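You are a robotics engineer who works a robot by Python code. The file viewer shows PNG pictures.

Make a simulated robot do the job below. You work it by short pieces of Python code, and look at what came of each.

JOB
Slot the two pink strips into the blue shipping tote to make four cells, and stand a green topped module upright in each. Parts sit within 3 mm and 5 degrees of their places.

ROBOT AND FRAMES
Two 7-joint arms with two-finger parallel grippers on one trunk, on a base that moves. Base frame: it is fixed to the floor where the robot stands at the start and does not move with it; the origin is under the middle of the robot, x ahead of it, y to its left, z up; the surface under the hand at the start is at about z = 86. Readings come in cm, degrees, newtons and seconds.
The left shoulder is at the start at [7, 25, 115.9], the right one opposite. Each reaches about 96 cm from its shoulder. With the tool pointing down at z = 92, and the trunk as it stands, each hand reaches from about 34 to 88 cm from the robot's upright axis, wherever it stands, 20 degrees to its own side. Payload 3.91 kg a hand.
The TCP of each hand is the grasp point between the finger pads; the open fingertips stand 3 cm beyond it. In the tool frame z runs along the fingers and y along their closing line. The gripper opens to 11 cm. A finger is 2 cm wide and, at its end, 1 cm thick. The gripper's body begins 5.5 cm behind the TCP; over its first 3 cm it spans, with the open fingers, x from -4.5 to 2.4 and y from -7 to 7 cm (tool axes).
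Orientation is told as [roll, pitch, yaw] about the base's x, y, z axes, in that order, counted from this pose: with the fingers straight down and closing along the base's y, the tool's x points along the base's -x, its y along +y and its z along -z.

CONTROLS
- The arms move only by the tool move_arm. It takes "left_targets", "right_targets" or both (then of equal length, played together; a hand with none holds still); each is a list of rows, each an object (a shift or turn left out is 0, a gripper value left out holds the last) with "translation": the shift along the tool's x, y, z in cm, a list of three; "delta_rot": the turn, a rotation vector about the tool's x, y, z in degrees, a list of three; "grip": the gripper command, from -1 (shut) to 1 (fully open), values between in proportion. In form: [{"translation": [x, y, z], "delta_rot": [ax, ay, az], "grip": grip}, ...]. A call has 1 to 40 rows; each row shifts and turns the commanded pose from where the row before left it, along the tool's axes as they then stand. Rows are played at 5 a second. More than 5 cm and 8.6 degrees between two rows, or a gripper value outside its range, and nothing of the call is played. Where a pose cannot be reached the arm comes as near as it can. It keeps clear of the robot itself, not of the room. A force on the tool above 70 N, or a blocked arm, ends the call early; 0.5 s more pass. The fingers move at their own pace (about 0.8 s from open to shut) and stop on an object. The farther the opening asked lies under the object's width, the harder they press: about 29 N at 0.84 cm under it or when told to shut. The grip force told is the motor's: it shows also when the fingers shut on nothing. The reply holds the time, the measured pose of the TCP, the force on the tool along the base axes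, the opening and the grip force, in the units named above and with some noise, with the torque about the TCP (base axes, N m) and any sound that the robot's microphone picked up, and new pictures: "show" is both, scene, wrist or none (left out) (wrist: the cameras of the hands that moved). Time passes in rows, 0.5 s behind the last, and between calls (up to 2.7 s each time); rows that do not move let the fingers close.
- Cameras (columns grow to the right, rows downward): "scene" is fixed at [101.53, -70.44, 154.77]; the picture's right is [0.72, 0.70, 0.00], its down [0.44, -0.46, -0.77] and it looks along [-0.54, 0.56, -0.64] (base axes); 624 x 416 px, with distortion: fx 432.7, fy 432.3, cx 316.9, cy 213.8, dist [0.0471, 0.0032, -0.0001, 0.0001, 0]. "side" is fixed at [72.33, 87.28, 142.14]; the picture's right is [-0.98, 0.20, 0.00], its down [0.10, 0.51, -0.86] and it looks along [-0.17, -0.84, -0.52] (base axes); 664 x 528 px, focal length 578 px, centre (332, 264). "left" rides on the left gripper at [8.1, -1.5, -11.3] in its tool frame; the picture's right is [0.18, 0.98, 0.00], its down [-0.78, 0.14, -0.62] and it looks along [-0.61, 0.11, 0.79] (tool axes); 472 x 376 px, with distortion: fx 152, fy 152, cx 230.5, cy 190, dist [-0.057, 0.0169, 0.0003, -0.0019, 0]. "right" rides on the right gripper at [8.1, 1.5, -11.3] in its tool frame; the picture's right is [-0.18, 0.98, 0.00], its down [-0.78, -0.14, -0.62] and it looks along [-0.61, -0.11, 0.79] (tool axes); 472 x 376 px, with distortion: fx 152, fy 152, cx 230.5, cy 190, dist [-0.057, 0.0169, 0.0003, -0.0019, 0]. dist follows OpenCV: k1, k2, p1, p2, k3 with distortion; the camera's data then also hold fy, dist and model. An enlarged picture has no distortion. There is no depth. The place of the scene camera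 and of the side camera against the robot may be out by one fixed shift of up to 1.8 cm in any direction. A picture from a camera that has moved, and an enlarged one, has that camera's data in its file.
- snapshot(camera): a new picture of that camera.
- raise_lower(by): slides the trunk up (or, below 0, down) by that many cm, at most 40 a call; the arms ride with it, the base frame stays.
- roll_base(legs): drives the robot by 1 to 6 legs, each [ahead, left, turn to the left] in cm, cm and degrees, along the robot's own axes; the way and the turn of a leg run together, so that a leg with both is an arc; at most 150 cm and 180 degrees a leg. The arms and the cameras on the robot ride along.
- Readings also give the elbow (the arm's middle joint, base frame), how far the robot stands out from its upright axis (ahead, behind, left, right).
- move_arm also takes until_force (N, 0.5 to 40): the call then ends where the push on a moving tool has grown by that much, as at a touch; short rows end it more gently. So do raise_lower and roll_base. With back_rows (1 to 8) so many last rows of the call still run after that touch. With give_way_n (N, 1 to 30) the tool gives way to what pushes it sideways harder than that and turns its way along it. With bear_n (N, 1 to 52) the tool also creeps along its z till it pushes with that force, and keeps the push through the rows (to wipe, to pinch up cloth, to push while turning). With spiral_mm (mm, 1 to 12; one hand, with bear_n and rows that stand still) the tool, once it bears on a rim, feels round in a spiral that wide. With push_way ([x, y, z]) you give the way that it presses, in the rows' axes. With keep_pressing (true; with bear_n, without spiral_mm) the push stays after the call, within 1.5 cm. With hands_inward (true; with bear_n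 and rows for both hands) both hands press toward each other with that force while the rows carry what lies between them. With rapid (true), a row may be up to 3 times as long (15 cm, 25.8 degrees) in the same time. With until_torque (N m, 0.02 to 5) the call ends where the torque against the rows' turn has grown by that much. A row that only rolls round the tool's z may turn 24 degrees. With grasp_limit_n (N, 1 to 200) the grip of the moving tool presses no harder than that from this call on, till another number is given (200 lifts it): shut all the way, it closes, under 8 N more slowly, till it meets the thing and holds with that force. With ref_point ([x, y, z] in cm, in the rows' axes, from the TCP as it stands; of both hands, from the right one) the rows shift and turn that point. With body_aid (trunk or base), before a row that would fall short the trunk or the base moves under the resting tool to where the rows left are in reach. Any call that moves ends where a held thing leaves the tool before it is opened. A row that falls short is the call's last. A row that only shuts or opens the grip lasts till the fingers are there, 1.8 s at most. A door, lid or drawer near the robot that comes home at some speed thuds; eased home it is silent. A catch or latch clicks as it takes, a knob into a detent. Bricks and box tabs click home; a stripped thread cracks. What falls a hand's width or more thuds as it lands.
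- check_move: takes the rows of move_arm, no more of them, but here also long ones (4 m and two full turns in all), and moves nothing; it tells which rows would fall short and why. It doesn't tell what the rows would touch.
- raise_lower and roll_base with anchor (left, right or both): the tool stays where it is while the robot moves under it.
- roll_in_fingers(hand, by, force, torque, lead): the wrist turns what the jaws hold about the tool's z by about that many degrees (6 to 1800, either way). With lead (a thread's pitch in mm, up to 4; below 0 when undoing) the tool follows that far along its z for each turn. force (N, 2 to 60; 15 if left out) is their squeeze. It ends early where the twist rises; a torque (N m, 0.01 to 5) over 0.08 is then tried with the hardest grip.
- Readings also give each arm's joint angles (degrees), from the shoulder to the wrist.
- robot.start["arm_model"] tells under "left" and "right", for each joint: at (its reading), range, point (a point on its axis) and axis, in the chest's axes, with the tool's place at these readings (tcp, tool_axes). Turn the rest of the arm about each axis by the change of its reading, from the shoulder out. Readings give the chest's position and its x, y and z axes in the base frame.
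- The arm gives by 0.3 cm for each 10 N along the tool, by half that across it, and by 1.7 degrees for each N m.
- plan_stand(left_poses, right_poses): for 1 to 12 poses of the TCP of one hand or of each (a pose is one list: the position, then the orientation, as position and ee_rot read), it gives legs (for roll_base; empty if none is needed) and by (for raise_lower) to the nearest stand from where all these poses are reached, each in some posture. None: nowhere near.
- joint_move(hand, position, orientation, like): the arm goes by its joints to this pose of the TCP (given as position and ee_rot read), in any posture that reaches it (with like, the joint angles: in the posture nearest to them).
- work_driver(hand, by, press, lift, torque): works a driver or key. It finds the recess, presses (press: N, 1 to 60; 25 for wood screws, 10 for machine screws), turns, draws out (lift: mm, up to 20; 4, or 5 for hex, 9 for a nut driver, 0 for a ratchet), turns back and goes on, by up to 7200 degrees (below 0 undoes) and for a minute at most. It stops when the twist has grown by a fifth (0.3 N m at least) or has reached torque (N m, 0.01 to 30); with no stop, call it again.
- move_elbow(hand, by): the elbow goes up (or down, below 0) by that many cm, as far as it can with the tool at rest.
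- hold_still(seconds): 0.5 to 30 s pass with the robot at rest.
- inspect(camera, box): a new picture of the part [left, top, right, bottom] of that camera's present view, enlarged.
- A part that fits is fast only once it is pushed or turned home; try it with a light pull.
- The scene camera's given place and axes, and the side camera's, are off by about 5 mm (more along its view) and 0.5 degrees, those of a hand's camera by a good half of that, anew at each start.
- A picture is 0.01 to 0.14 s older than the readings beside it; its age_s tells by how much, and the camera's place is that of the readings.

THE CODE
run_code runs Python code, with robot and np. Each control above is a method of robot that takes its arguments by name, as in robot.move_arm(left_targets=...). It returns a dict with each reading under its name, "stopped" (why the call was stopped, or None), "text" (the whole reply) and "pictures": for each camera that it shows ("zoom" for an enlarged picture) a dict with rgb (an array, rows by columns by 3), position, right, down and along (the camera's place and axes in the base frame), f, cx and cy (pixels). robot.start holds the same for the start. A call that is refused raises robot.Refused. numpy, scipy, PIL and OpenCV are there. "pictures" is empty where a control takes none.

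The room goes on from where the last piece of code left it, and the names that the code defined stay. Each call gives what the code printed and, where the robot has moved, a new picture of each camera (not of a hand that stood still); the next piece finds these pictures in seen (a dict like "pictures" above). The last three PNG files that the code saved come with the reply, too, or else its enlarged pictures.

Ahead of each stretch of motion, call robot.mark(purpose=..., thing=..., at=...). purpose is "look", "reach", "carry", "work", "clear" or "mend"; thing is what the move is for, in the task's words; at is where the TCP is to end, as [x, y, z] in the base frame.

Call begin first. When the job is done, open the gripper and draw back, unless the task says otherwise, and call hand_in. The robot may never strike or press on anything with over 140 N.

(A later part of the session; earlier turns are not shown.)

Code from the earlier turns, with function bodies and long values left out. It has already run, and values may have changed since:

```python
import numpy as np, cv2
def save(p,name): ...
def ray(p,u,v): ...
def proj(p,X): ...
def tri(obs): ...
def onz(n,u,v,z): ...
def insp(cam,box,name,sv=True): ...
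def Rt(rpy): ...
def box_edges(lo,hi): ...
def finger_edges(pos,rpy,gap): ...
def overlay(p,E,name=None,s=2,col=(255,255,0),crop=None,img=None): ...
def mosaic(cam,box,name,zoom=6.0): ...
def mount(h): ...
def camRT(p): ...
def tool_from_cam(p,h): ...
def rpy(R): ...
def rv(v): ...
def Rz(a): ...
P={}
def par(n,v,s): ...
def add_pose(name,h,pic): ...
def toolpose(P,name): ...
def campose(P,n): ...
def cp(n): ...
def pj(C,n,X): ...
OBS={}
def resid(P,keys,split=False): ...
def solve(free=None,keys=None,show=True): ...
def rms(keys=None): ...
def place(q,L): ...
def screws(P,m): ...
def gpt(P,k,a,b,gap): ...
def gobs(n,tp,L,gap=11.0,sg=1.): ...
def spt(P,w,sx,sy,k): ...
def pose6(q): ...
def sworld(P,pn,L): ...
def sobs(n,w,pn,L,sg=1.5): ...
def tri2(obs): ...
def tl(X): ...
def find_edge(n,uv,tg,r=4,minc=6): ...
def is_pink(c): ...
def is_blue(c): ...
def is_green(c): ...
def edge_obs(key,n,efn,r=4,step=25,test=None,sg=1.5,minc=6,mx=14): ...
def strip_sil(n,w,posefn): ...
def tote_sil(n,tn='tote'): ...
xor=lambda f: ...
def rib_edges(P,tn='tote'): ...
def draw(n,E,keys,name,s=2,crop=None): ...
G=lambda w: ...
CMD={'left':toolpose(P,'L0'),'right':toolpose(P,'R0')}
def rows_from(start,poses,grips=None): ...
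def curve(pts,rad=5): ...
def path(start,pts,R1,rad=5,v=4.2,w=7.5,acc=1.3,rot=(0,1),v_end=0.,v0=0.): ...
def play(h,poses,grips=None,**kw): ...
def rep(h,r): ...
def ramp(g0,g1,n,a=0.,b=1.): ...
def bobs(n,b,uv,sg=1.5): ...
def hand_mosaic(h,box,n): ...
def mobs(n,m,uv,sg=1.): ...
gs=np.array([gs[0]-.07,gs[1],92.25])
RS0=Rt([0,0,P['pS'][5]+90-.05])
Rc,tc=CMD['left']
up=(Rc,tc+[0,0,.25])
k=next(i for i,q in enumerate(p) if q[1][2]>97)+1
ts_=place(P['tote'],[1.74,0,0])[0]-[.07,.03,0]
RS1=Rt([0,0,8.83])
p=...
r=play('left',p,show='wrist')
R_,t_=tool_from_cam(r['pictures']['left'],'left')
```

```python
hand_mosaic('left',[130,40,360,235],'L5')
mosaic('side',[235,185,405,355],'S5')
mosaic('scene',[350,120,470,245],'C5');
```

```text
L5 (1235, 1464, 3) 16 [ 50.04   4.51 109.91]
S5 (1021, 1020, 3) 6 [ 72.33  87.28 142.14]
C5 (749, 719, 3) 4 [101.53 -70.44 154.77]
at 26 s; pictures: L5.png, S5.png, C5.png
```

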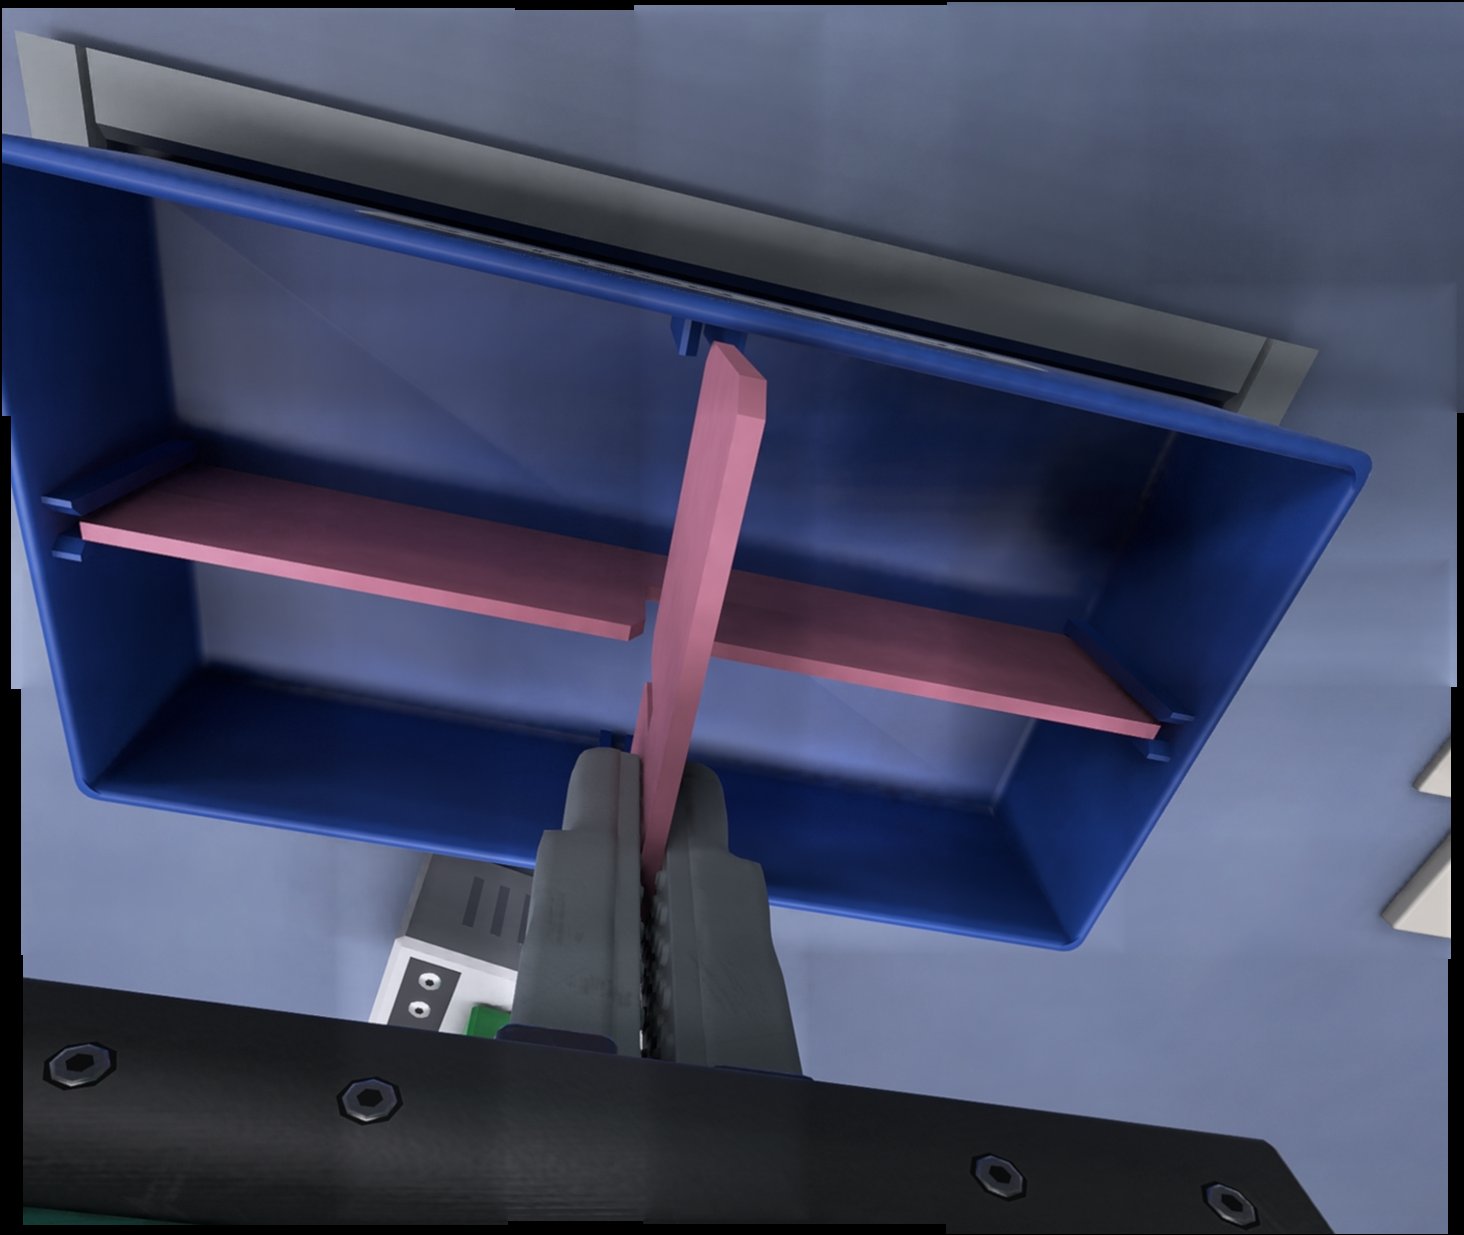

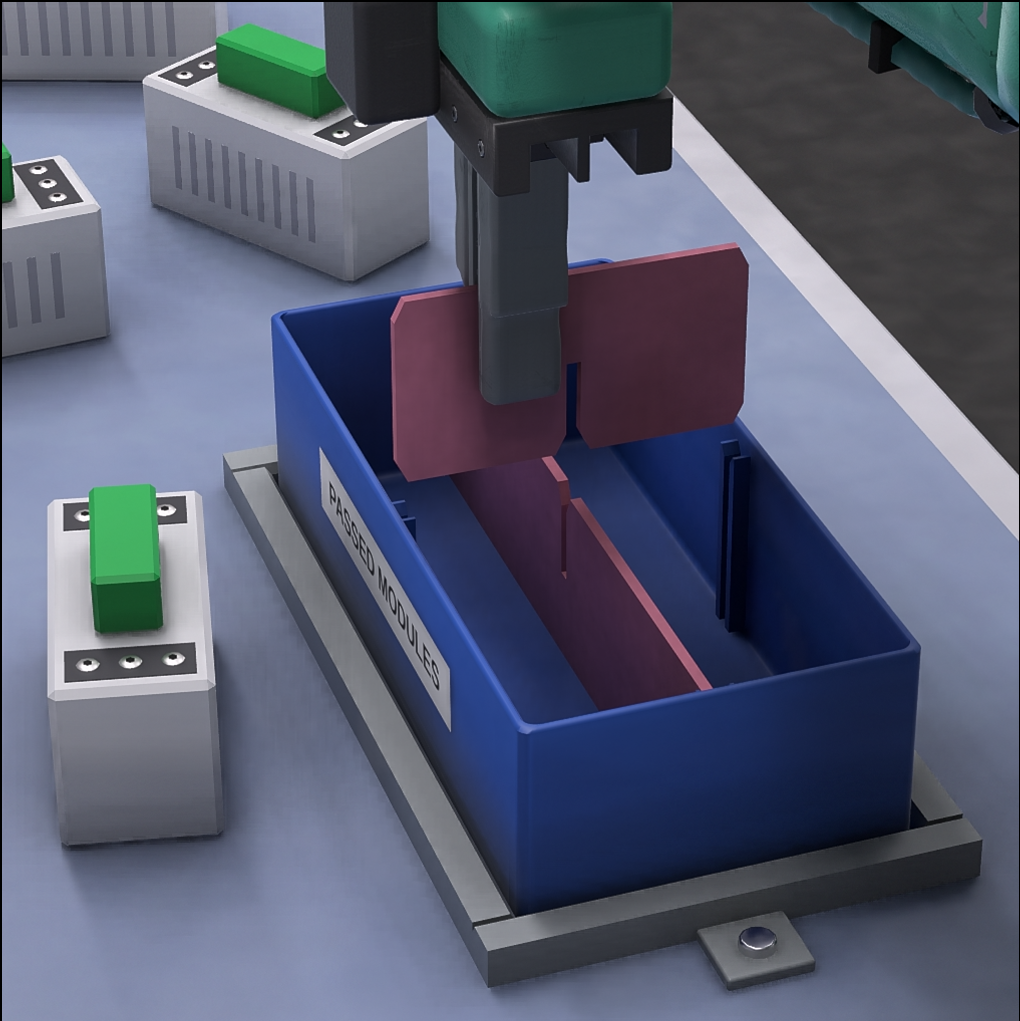

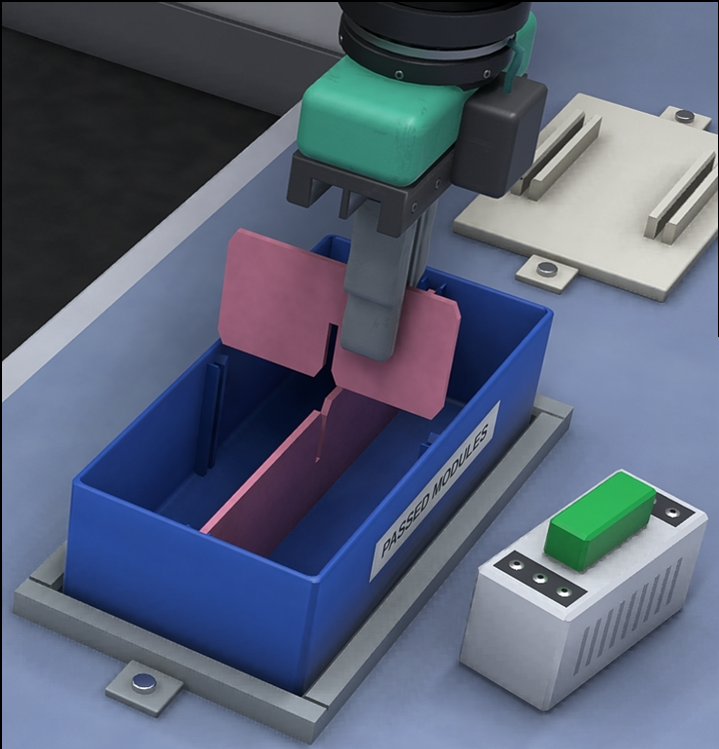

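```python
par('hS',[*P['tote'][:2],93.15,0,0,8.9-90],[2,2,2,2,2,2])
sobs('L5','S','hS',[(1,-1,'tc',740,375),(-1,-1,'tc',767,380),(1,-1,'top',738,414),(-1,-1,'top',766,420),(1,-1,'bc',715,341),(-1,-1,'bc',734,345)])
sobs('S5','S','hS',[(1,-1,'top',736,243),(1,1,'top',400,296),(-1,1,'bot',408,481),(-1,-1,'bot',733,425),(-1,-1,'nm',590,448)])
sobs('C5','S','hS',[(-1,-1,'top',241,229),(-1,1,'top',457,302),(1,1,'bot',431,419),(1,-1,'bot',223,344)])
sobs('L5','L','tL',[(-1,-1,'top',80,521),(1,-1,'top',84,539),(1,-1,'nm',628,640),(1,1,'top',1155,740),(-1,1,'top',1161,727)])
mobs('L5','m1',[(429,982),(419,1011)])
gobs('S5','L5',[('h',-1,1,455,113),('h',-1,2,481,148)]);gobs('C5','L5',[('h',-1,-2,414,208),('h',-1,-1,438,184)])
solve(['hS','tp_L5','tL'],[k for k in OBS if k[1] in '45'],show=False)
for it in range(2):
    for n in ('L5','S5','C5'):
        edge_obs(n+'_eS',n,strip_sil(n,'S',lambda P:pose6(P['hS'])),test=xor(is_pink),r=3)
        edge_obs(n+'_eL',n,strip_sil(n,'L',lambda P:pose6(P['tL'])),test=xor(is_pink),r=3)
        edge_obs(n+'_et',n,tote_sil(n,'tote2'),r=4,test=lambda a,b:(is_blue(a) or is_blue(b)) and not is_pink(a) and not is_pink(b))
    solve(show=['hS','tL','tote','tote2','dt','tp_L5'] if it else False)
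rms([k for k in OBS if k[1]=='5'])
R_,t_=toolpose(P,'L5');print(t_,rpy(R_))
print('short',tl(sworld(P,'hS',[[0,-5,0],[0,5,0],[0,0,5.5]])));print('long',tl(sworld(P,'tL',[[0,-11,5.5],[0,0,5.5],[0,11,5.5],[0,0,0]])))
```

```text
hS [ 56.13   6.94  93.16   0.41  -0.17 -80.98] +- [0.05 0.05 0.06 0.11 0.11 0.12]
tL [56.15  6.96 86.36 -0.04  0.03  8.84] +- [0.05 0.05 0.07 0.11 0.17 0.08]
tote [56.11  6.93  8.83] +- [0.05 0.05 0.07]
tote2 [56.12  6.9   8.89] +- [0.05 0.05 0.07]
dt [ 5.29 11.25 92.4   0.15] +- [0.01 0.02 0.06 0.  ]
tp_L5 [-0.03  0.03 -0.02  0.01 -0.03 -0.  ] +- [0.05 0.05 0.05 0.06 0.05 0.05]
{'L5_ptshS': 0.7, 'S5_ptshS': 0.8, 'C5_ptshS': 0.9, 'L5_ptstL': 0.7, 'L5_m1': 0.6, 'S5_ghL5': 1.4, 'C5_ghL5': 0.7, 'L5_eS': 0.6, 'L5_eL': 0.3, 'L5_et': 0.8, 'S5_eS': 0.4, 'S5_eL': 0.2, 'S5_et': 0.7, 'C5_eS': 0.2, 'C5_eL': 1.5, 'C5_et': 0.7}
[57.79  7.23 98.59] [-0.18 -0.06  9.02]
short [[-4.97 -0.   93.12]
 [ 5.03  0.03 93.19]
 [-0.01  0.03 98.66]]
long [[  0.06 -10.97  91.86]
 [  0.05   0.03  91.86]
 [  0.05  11.03  91.85]
 [  0.05   0.03  86.36]]
at 26 s; pictures: none, as the robot has not moved
```

```python
Rc,tc=CMD['left']
zs=[98.4,98.0,97.6,97.2,96.8,96.35,95.85,95.35,94.85,94.35,93.85,93.35,92.9,92.5,92.2,92.0,91.85,91.72,91.6,91.5]
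p=[(Rc,np.r_[tc[:2],z]) for z in zs]
r=play('left',p,until_force=9,show='wrist')
R_,t_=tool_from_cam(r['pictures']['left'],'left');print(t_,rpy(R_))
hand_mosaic('left',[130,40,360,235],'L6')
mosaic('side',[272,215,400,340],'S6')
mosaic('scene',[352,150,456,240],'C6');
```

```text
t 29.8 stopped None | cmd [57.74  7.15 91.5 ] [0.   0.   8.83] | read [57.97, 7.26, 91.9] [-0.2, 0.2, 9.1]
   {'contact_force': [1.1, 0.6, 6.8], 'moment': [-0.02, 0.22, -0.02], 'finger_gap': 0.25, 'grip_force': 28.7, 'joint angles': [86.7, 27.2, -92.5, 97.7, -93.4, 86.2, -100.3], 'elbow': [43.37, 41.31, 113.68], "left joints allow a turn about the tool's z of": [70.0, -270.0], 'trunk travel left (down, up)': [-59.4, 34.6], 'robot x, y, heading': [-0.04, -0.22, 0.1], 'chest position': [0.37, -0.04, 115.7]}
[57.88  7.32 91.83] [-0.15  0.28  9.03]
L6 (1235, 1464, 3) 16 [ 50.16   4.64 103.17]
S6 (751, 767, 3) 4 [ 72.33  87.28 142.14]
C6 (539, 623, 3) 2 [101.53 -70.44 154.77]
at 30 s; pictures: scene, left, side, L6.png, S6.png, C6.png
```

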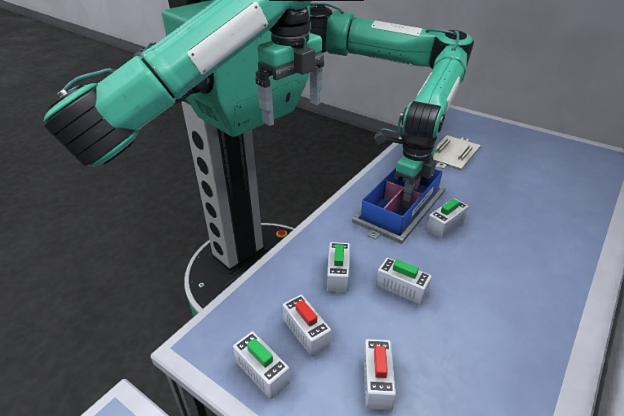

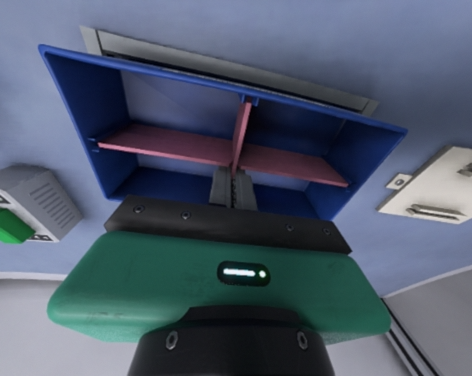

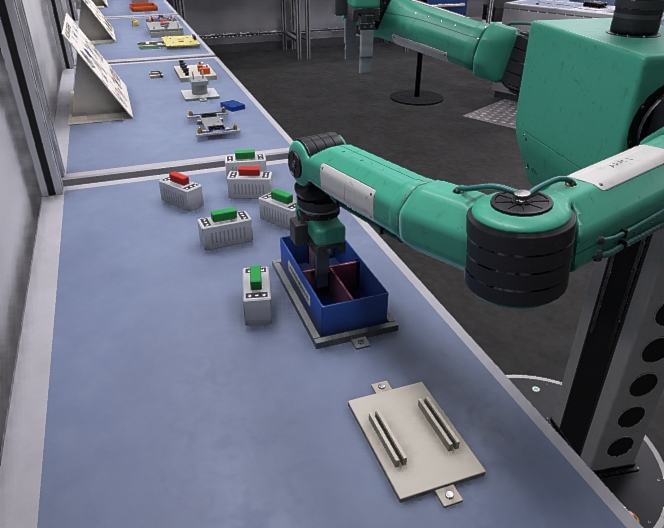

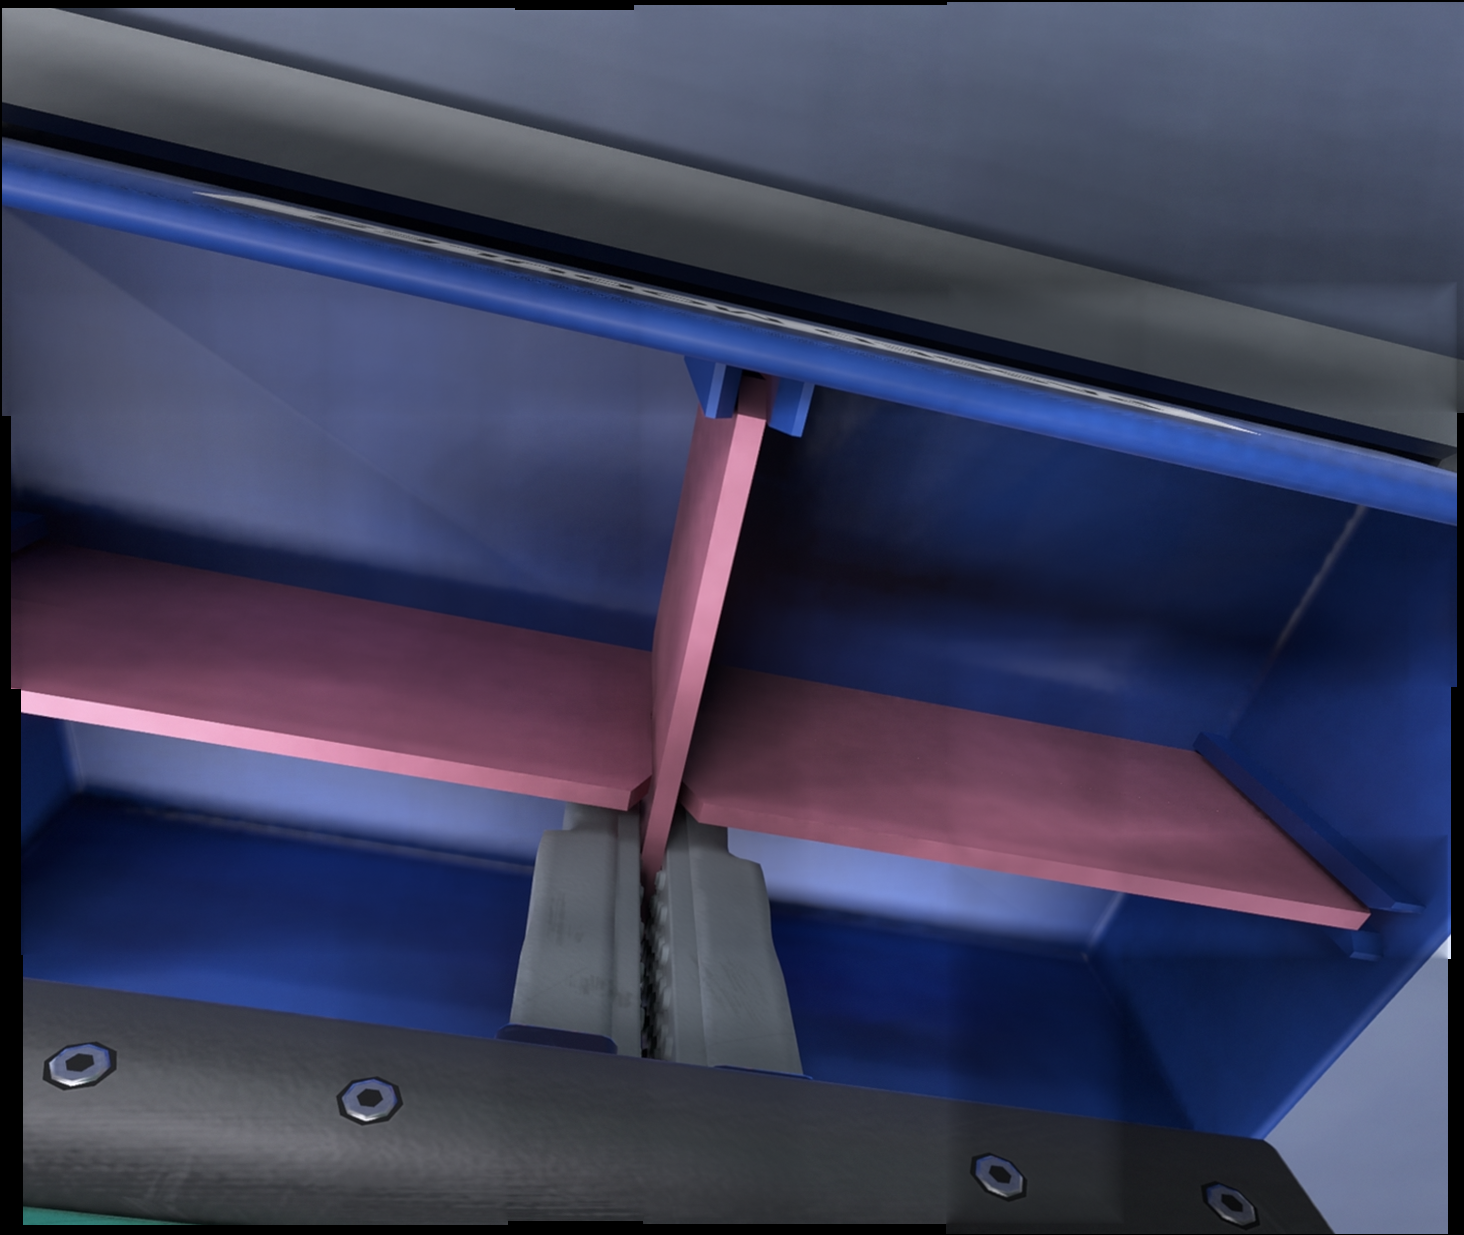

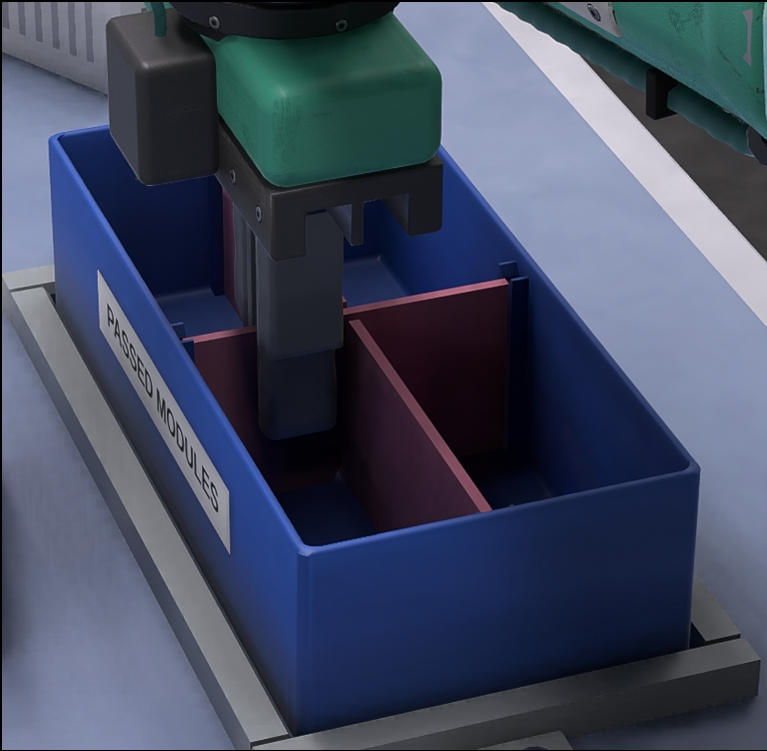

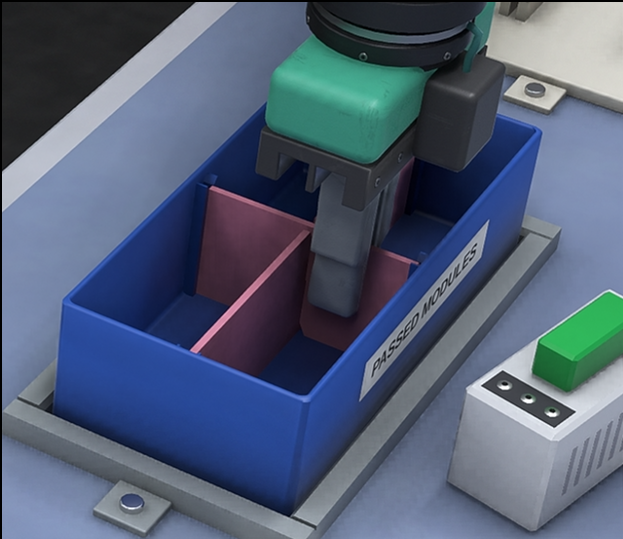

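```python
par('body',[4.5,2.0,90.85,86.05,.15],[1,1,1,1,.1]);par('hand',[2.1,.8,92.7,.12],[1,1,1,.1])
from scipy.spatial import ConvexHull
def cham_box(a,b,z0,z1,c):
    V=[]
    for sx in (-1,1):
        for sy in (-1,1):
            for z,sz in ((z0,-1),(z1,1)):
                V+=[[sx*a,sy*(b-c),z-sz*c],[sx*(a-c),sy*b,z-sz*c],[sx*(a-c),sy*(b-c),z]]
    return np.array(V)
def mverts(P,part):
    a,b,z1,z0,c=P['body']
    if part=='b': return cham_box(a,b,z0,z1,c)
    a,b,z2,c=P['hand'];return cham_box(a,b,z1,z2,c)
def mod_sil(n,wf,part):
    q=pj(campose(P,n),n,wf(P,mverts(P,part)));h=ConvexHull(q).vertices;ix=np.c_[h,np.roll(h,-1)]
    return lambda P:wf(P,mverts(P,part))[ix]
def is_grey(c): return c[2]<c[0]*1.17 and c[0]<c[1]*1.15 and c[1]<c[0]*1.15
ks=[]
for it in range(3):
    ks=[]
    for n,ms in (('C0',['m1','m2','m3','m4']),('S0a',['m1','m2','m3','m4']),('L2',['m1'])):
        for m in ms:
            wf=lambda P,V,m=m:place(P[m],V)
            if edge_obs(n+'_h'+m,n,mod_sil(n,wf,'h'),test=xor(is_green),r=[8,5,3][it]): ks.append(n+'_h'+m)
            if edge_obs(n+'_b'+m,n,mod_sil(n,wf,'b'),test=xor(is_grey),r=[8,5,3][it]): ks.append(n+'_b'+m)
    solve(['body','hand'],ks,show=it==2)
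rms(ks);print(P['scr'],{m:P[m] for m in ('m1','m2','m3','m4','r1','r2')})
for k in ks: OBS.pop(k)
E=np.concatenate([mod_sil('C0',lambda P,V:place(P[m],V),pt)(P) for m in ('m1','m2','m3') for pt in 'bh'])
draw('C0',E,[],'o1.png',s=1,crop=[600,480,1500,1160]);
```

```text
body [ 4.71  2.16 90.95 86.08  0.18] +- [0.02 0.01 0.02 0.02 0.02]
hand [ 2.41  0.9  92.79  0.17] +- [0.01 0.01 0.02 0.02]
{'C0_hm1': 1.5, 'C0_bm1': 0.3, 'C0_hm2': 0.2, 'C0_bm2': 0.3, 'C0_hm3': 0.5, 'C0_bm3': 0.7, 'C0_hm4': 0.9, 'C0_bm4': 1.0, 'S0a_hm1': 0.9, 'S0a_bm1': 0.4, 'S0a_hm2': 0.7, 'S0a_bm2': 1.0, 'S0a_hm3': 0.9, 'S0a_bm3': 1.0, 'S0a_hm4': 1.0, 'S0a_bm4': 0.7, 'L2_hm1': 1.1, 'L2_bm1': 0.2}
[ 3.69  1.1  91.05] {'m1': array([68.46,  8.15, 86.4 ]), 'm2': array([ 60.64, -22.03, -50.31]), 'm3': array([ 72.65, -15.72,  12.88]), 'm4': array([ 66.48, -48.06,  -1.62]), 'r1': array([ 66.23, -37.14, -11.51]), 'r2': array([ 81.65, -35.53, -48.95])}
at 30 s; pictures: o1.png
```

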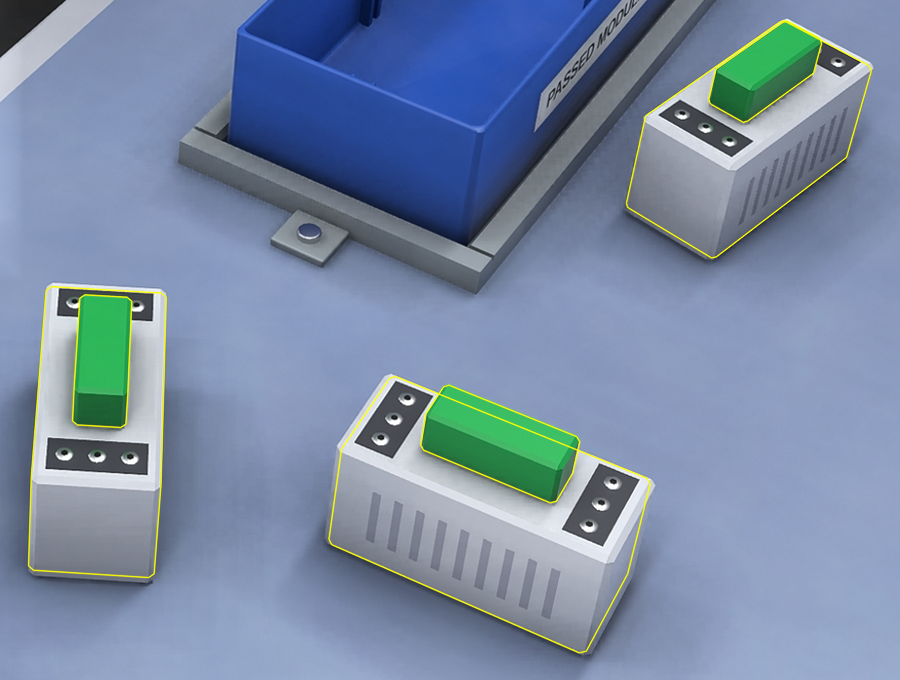

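```python
TY=8.87;TC=np.array([56.12,6.91,TY])
cell=lambda i,j: place(TC,[2.65*i,5.64*j,0])[0][:2]
def chk(h,pp): print(h,robot.check_move(**{h+'_targets':rows_from(CMD[h],[(Rt([0,0,y]),np.array(t,float)) for y,t in pp])})['text'])
def cyc(m,y0,c,y1): a=P[m][:2];return [(y0,[*a,103]),(y0,[*a,94.2]),(y0,[*a,103.5]),(y1,[*c,103.5]),(y1,[*c,94.4]),(y1,[*c,100])]
chk('left',[(8.83,[57.74,7.15,99])]+cyc('m1',86.4,cell(1,1),TY+90)+[(TY+90,[50,42,108])])
chk('right',cyc('m2',-50.3,cell(-1,1),TY-90)+cyc('m3',12.9,cell(-1,-1),TY-90)+cyc('m4',-1.6,cell(1,-1),TY-90))
Rc,tc=CMD['left'];up=(Rc,tc+[0,0,.3])
g=np.r_[P['m1'][:2]-[.08,.07],94.28]
p=path(up,[[tc[0],tc[1],99.5],[g[0],g[1],99.5],g],Rt([0,0,P['m1'][2]]),rad=[(3.5,4),(4,3)],v=3.4,acc=.8,rot=(.2,.85))
for R,t in p: print(t,rpy(R)[2].round(1))
```

```text
left every row is in reach
right right hand would fall short: row 4, 5, 6, 7, 10, 11, 12, 13, 16, 17, 18 (row 4: the arm would meet the other arm; short by 13.4 cm and 12.0 degrees; the last pose is in reach with the trunk moved by -10.0 cm; with body_aid the robot looks for a place from which the rows are in reach)
[57.74  7.15 92.27] 8.8
[57.74  7.15 93.49] 8.8
[57.74  7.15 95.46] 8.8
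[57.91  7.16 97.3 ] 13.7
[58.63  7.23 98.53] 20.9
[59.64  7.31 99.16] 28.2
[60.69  7.41 99.43] 35.5
[61.73  7.5  99.5 ] 42.8
[62.75  7.59 99.5 ] 50.1
[63.78  7.68 99.5 ] 57.4
[64.84  7.77 99.49] 64.7
[65.99  7.87 99.35] 72.0
[67.22  7.98 98.86] 79.2
[68.15  8.06 97.76] 85.2
[68.38  8.08 95.97] 86.4
[68.38  8.08 94.75] 86.4
[68.38  8.08 94.28] 86.4
at 30 s; pictures: scene, side
```

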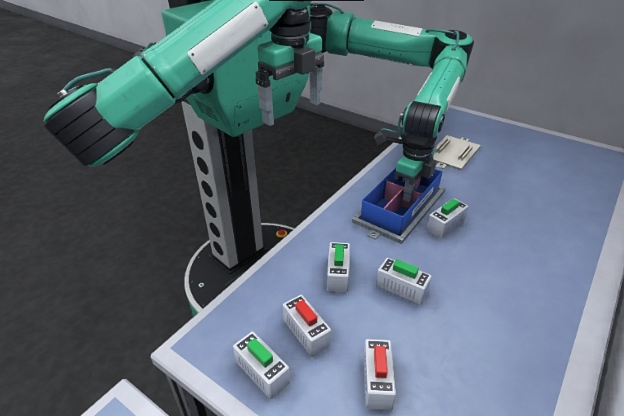

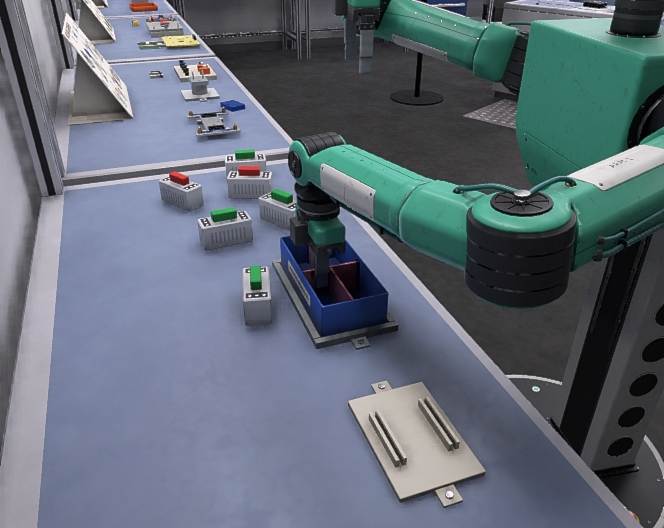

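```python
robot.mark(purpose='clear',thing='short pink strip',at=[float(v) for v in up[1]])
r=play('left',[up,up],[G(3.8)]*2)
robot.mark(purpose='reach',thing='green topped module',at=[float(v) for v in g])
r=play('left',p,show='wrist')
R_,t_=tool_from_cam(r['pictures']['left'],'left');print(t_,rpy(R_))
hand_mosaic('left',[180,85,300,225],'L7')
mosaic('side',[215,215,400,340],'S7')
mosaic('scene',[352,140,490,245],'C7');
```

```text
t 30.6 stopped None | cmd [57.74  7.15 91.8 ] [0.   0.   8.83] | read [57.97, 7.23, 91.86] [-0.1, 0.2, 9.1]
   {'contact_force': [0.0, -0.3, -0.9], 'moment': [0.01, 0.0, 0.01], 'finger_gap': 3.85, 'grip_force': 0.1, 'joint angles': [86.7, 27.2, -92.5, 97.7, -93.4, 86.2, -100.3], 'elbow': [43.37, 41.31, 113.68], "left joints allow a turn about the tool's z of": [70.0, -270.0], 'trunk travel left (down, up)': [-59.4, 34.6], 'robot x, y, heading': [-0.04, -0.22, 0.1], 'chest position': [0.41, -0.05, 115.68]}
t 34.3 stopped None | cmd [68.38  8.08 94.28] [ 0.   0.  86.4] | read [68.54, 8.17, 94.33] [0.0, -0.1, 86.6]
   {'contact_force': [-0.3, 0.4, -0.5], 'moment': [0.0, 0.0, 0.01], 'finger_gap': 3.85, 'grip_force': 0.1, 'joint angles': [89.0, 20.7, -91.8, 75.5, -90.6, 87.7, -38.6], 'elbow': [45.04, 37.21, 115.06], "left joints allow a turn about the tool's z of": [130.0, -210.0], 'trunk travel left (down, up)': [-59.4, 34.6], 'robot x, y, heading': [-0.04, -0.22, 0.1], 'chest position': [0.52, -0.16, 115.85]}
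[68.58  8.24 94.3 ] [ 0.08 -0.16 86.53]
L7 (866, 753, 3) 6 [ 69.57   0.03 105.57]
S7 (751, 1109, 3) 4 [ 72.33  87.28 142.14]
C7 (630, 825, 3) 4 [101.53 -70.44 154.77]
at 34 s; pictures: scene, left, side, L7.png, S7.png, C7.png
```

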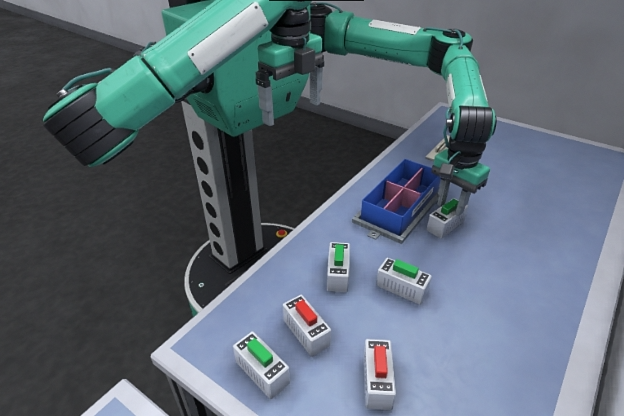

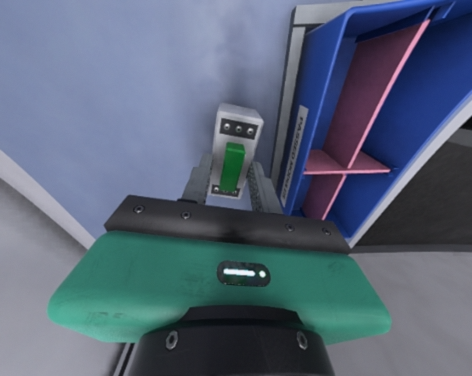

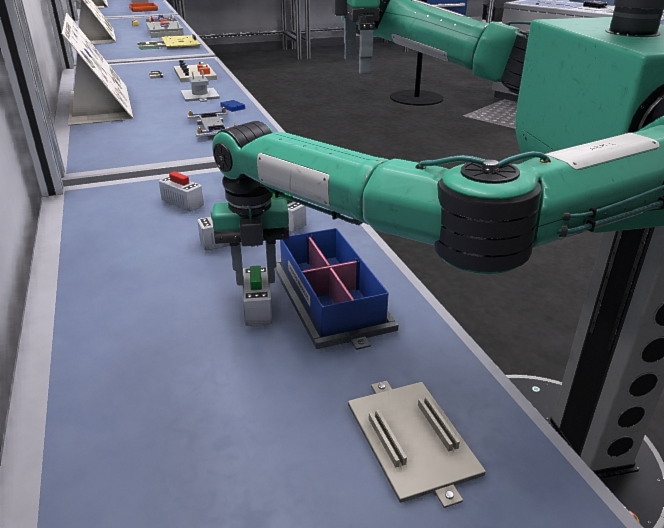

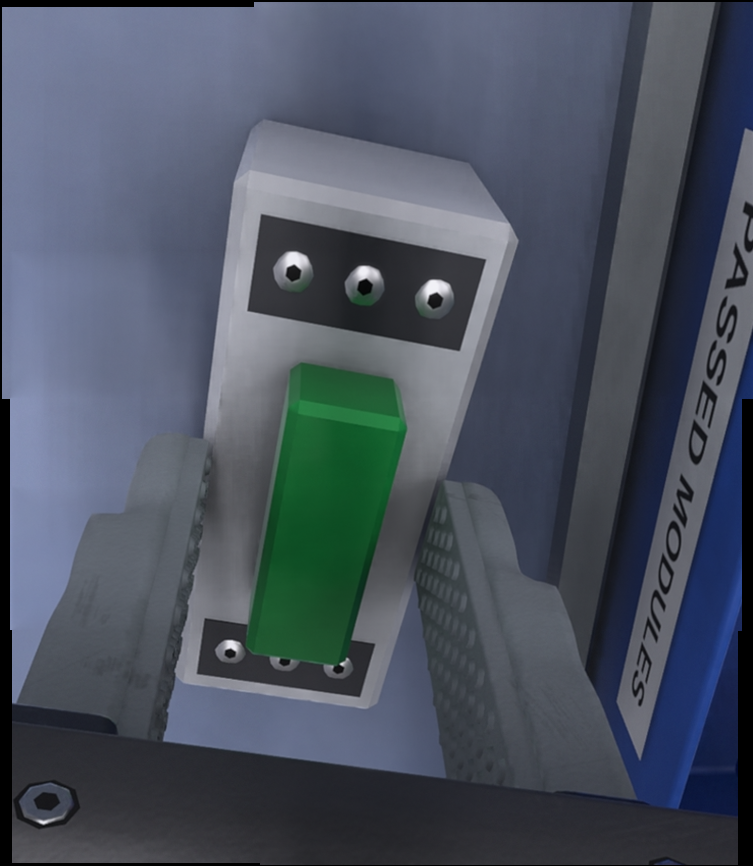

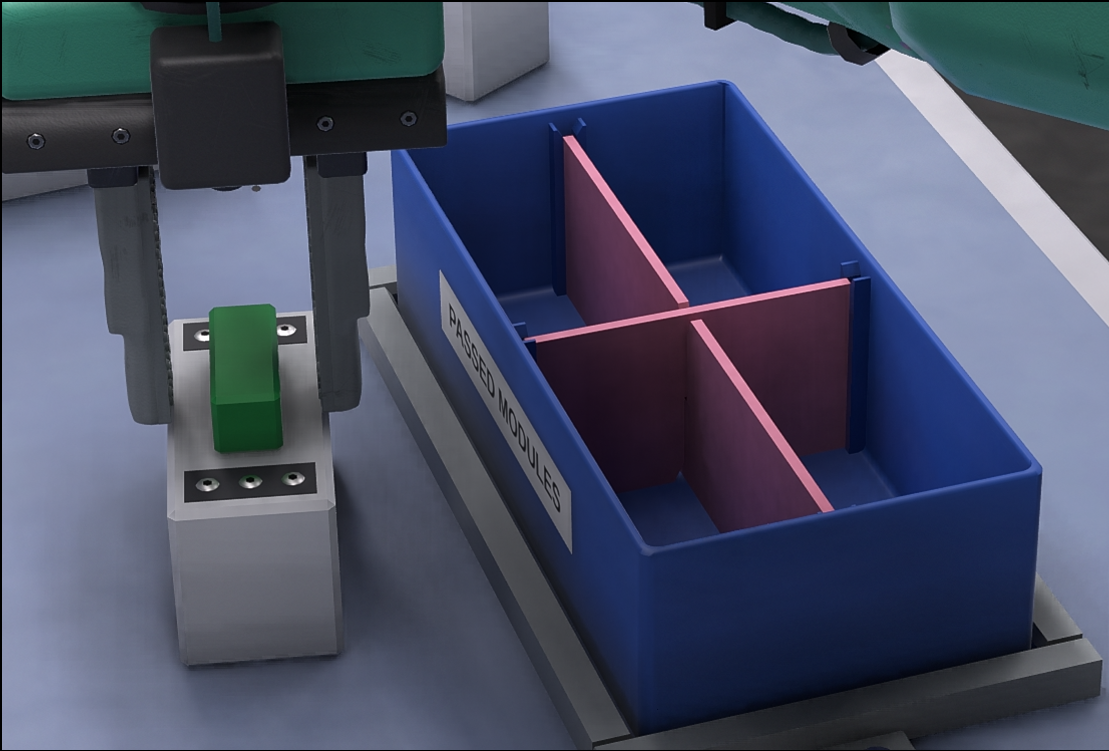

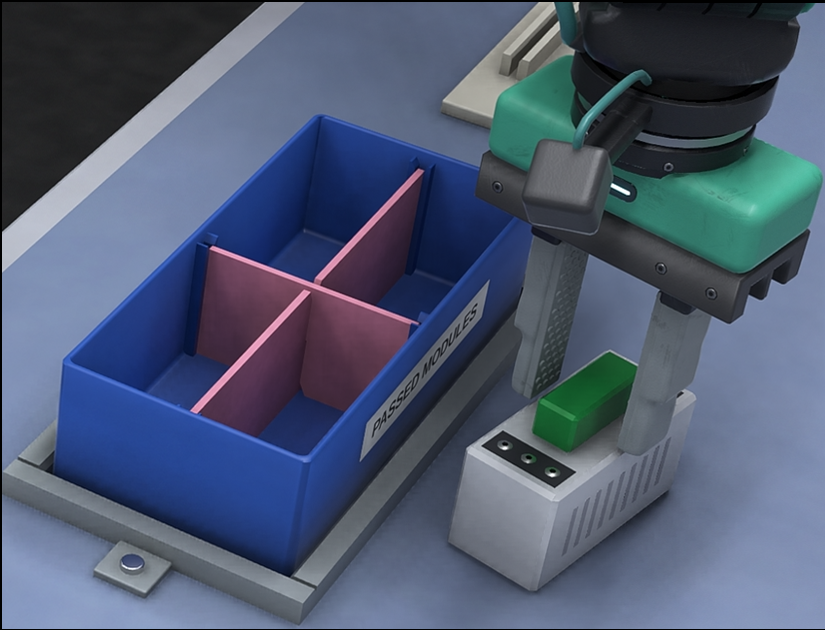

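```python
mobs('L7','m1',[(293,273),(365,287),(435,301),(230,653),(338,669)],1.5)
gobs('S7','L7',[('h',-1,-2,36,141),('h',-1,-1,121,136),('h',-1,1,325,124),('h',-1,2,408,119)])
gobs('C7','L7',[('h',1,2,497,187),('h',1,-1,661,268),('h',1,-2,711,294)])
solve(['tp_L7'],[k for k in OBS if k[1]=='7']);R_,t_=toolpose(P,'L7');print(t_,rpy(R_),P['m1'])
par('tote3',P['tote2'],[1,1,2]);par('tS',[*TC[:2],86.35,0,0,TY-90],[2]*6);par('tL2',P['tL'],[2,.1,2,2,2,2])
for it in range(2):
    for n in ('S7','C7'):
        edge_obs(n+'_eS',n,strip_sil(n,'S',lambda P:pose6(P['tS'])),test=xor(is_pink),r=4)
        edge_obs(n+'_eL',n,strip_sil(n,'L',lambda P:pose6(P['tL2'])),test=xor(is_pink),r=4)
        edge_obs(n+'_et',n,tote_sil(n,'tote3'),r=5,test=lambda a,b:(is_blue(a) or is_blue(b)) and not is_pink(a) and not is_pink(b))
    solve(['tote3','tS','tL2'],[k for k in OBS if k[1:4]=='7_e'],show=it==1)
rms([k for k in OBS if k[1]=='7'])
```

```text
tp_L7 [-0.09 -0.01 -0.04 -0.05 -0.02  0.02] +- [0.01 0.01 0.01 0.07 0.06 0.07]
[68.49  8.22 94.25] [ 0.05 -0.11 86.55] [68.46  8.15 86.4 ]
tote3 [56.11  6.98  9.1 ] +- [0.01 0.01 0.06]
tS [ 56.11   6.99  86.37   0.04   0.14 -80.93] +- [1.97 0.32 0.02 0.31 0.73 0.45]
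tL2 [56.08  6.96 86.19  0.07  0.06  9.01] +- [0.2  0.1  0.25 1.55 1.97 0.85]
{'L7_m1': 0.3, 'S7_ghL7': 0.4, 'C7_ghL7': 0.5, 'S7_eS': 0.0, 'S7_eL': 0.0, 'S7_et': 0.9, 'C7_eS': 0.1, 'C7_eL': 0.1, 'C7_et': 1.0}
at 34 s; pictures: none, as the robot has not moved
```

```python
for k in [k for k in OBS if k[1:4]=='7_e']: OBS.pop(k)
TC=np.array([56.11,6.98,9.05]);TY=TC[2]
r=play('left',[CMD['left']],[-1])
assert 1.3<r['left_finger_gap']<2.0
c=cell(1,1)-[.1,.05];tc=CMD['left'][1]
robot.mark(purpose='carry',thing='green topped module',at=[float(c[0]),float(c[1]),94.55])
p=path(CMD['left'],[[tc[0],tc[1],104],[*c,104],[*c,101.5]],Rt([0,0,TY+90-.15]),rad=[(3.5,4),(4,2.5)],v=2.4,acc=.7,rot=(.25,.92))
r=play('left',p,show='wrist')
R_,t_=tool_from_cam(r['pictures']['left'],'left');print(len(p),t_,rpy(R_))
hand_mosaic('left',[170,0,350,225],'L8')
mosaic('side',[270,200,400,345],'S8')
mosaic('scene',[352,125,460,240],'C8');
```

```text
t 34.9 stopped None | cmd [68.38  8.08 94.28] [ 0.   0.  86.4] | read [68.59, 8.19, 94.34] [0.0, -0.1, 86.6]
   {'contact_force': [0.3, -0.5, 0.5], 'mean force': [0.02, -0.15, 0.39], 'moment': [-0.04, -0.06, -0.01], 'finger_gap': 1.74, 'grip_force': 28.6, 'joint angles': [89.0, 20.7, -91.8, 75.3, -90.6, 87.7, -38.7], 'elbow': [44.96, 37.37, 115.21], "left joints allow a turn about the tool's z of": [130.0, -210.0], 'trunk travel left (down, up)': [-59.4, 34.6], 'robot x, y, heading': [-0.04, -0.22, 0.1], 'chest position': [0.52, -0.15, 115.85]}
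t 38.0 stopped None | cmd [ 57.74  12.92 101.5 ] [-0.   0.  98.9] | read [57.97, 12.9, 101.58] [-0.2, 0.1, 98.7]
   {'contact_force': [0.3, 0.3, -2.0], 'moment': [-0.02, 0.01, 0.0], 'finger_gap': 1.75, 'grip_force': 28.8, 'joint angles': [94.1, 34.7, -88.0, 101.2, -86.2, 93.4, -14.6], 'elbow': [40.95, 46.21, 118.17], "left joints allow a turn about the tool's z of": [150.0, -190.0], 'trunk travel left (down, up)': [-59.4, 34.6], 'robot x, y, heading': [-0.04, -0.22, 0.1], 'chest position': [0.5, -0.12, 115.85]}
13 [ 57.96  13.11 101.48] [-0.14  0.01 98.66]
L8 (1420, 1148, 3) 15 [ 60.61   5.32 112.79]
S8 (871, 779, 3) 4 [ 72.33  87.28 142.14]
C8 (689, 647, 3) 4 [101.53 -70.44 154.77]
at 38 s; pictures: scene, left, side, L8.png, S8.png, C8.png
```

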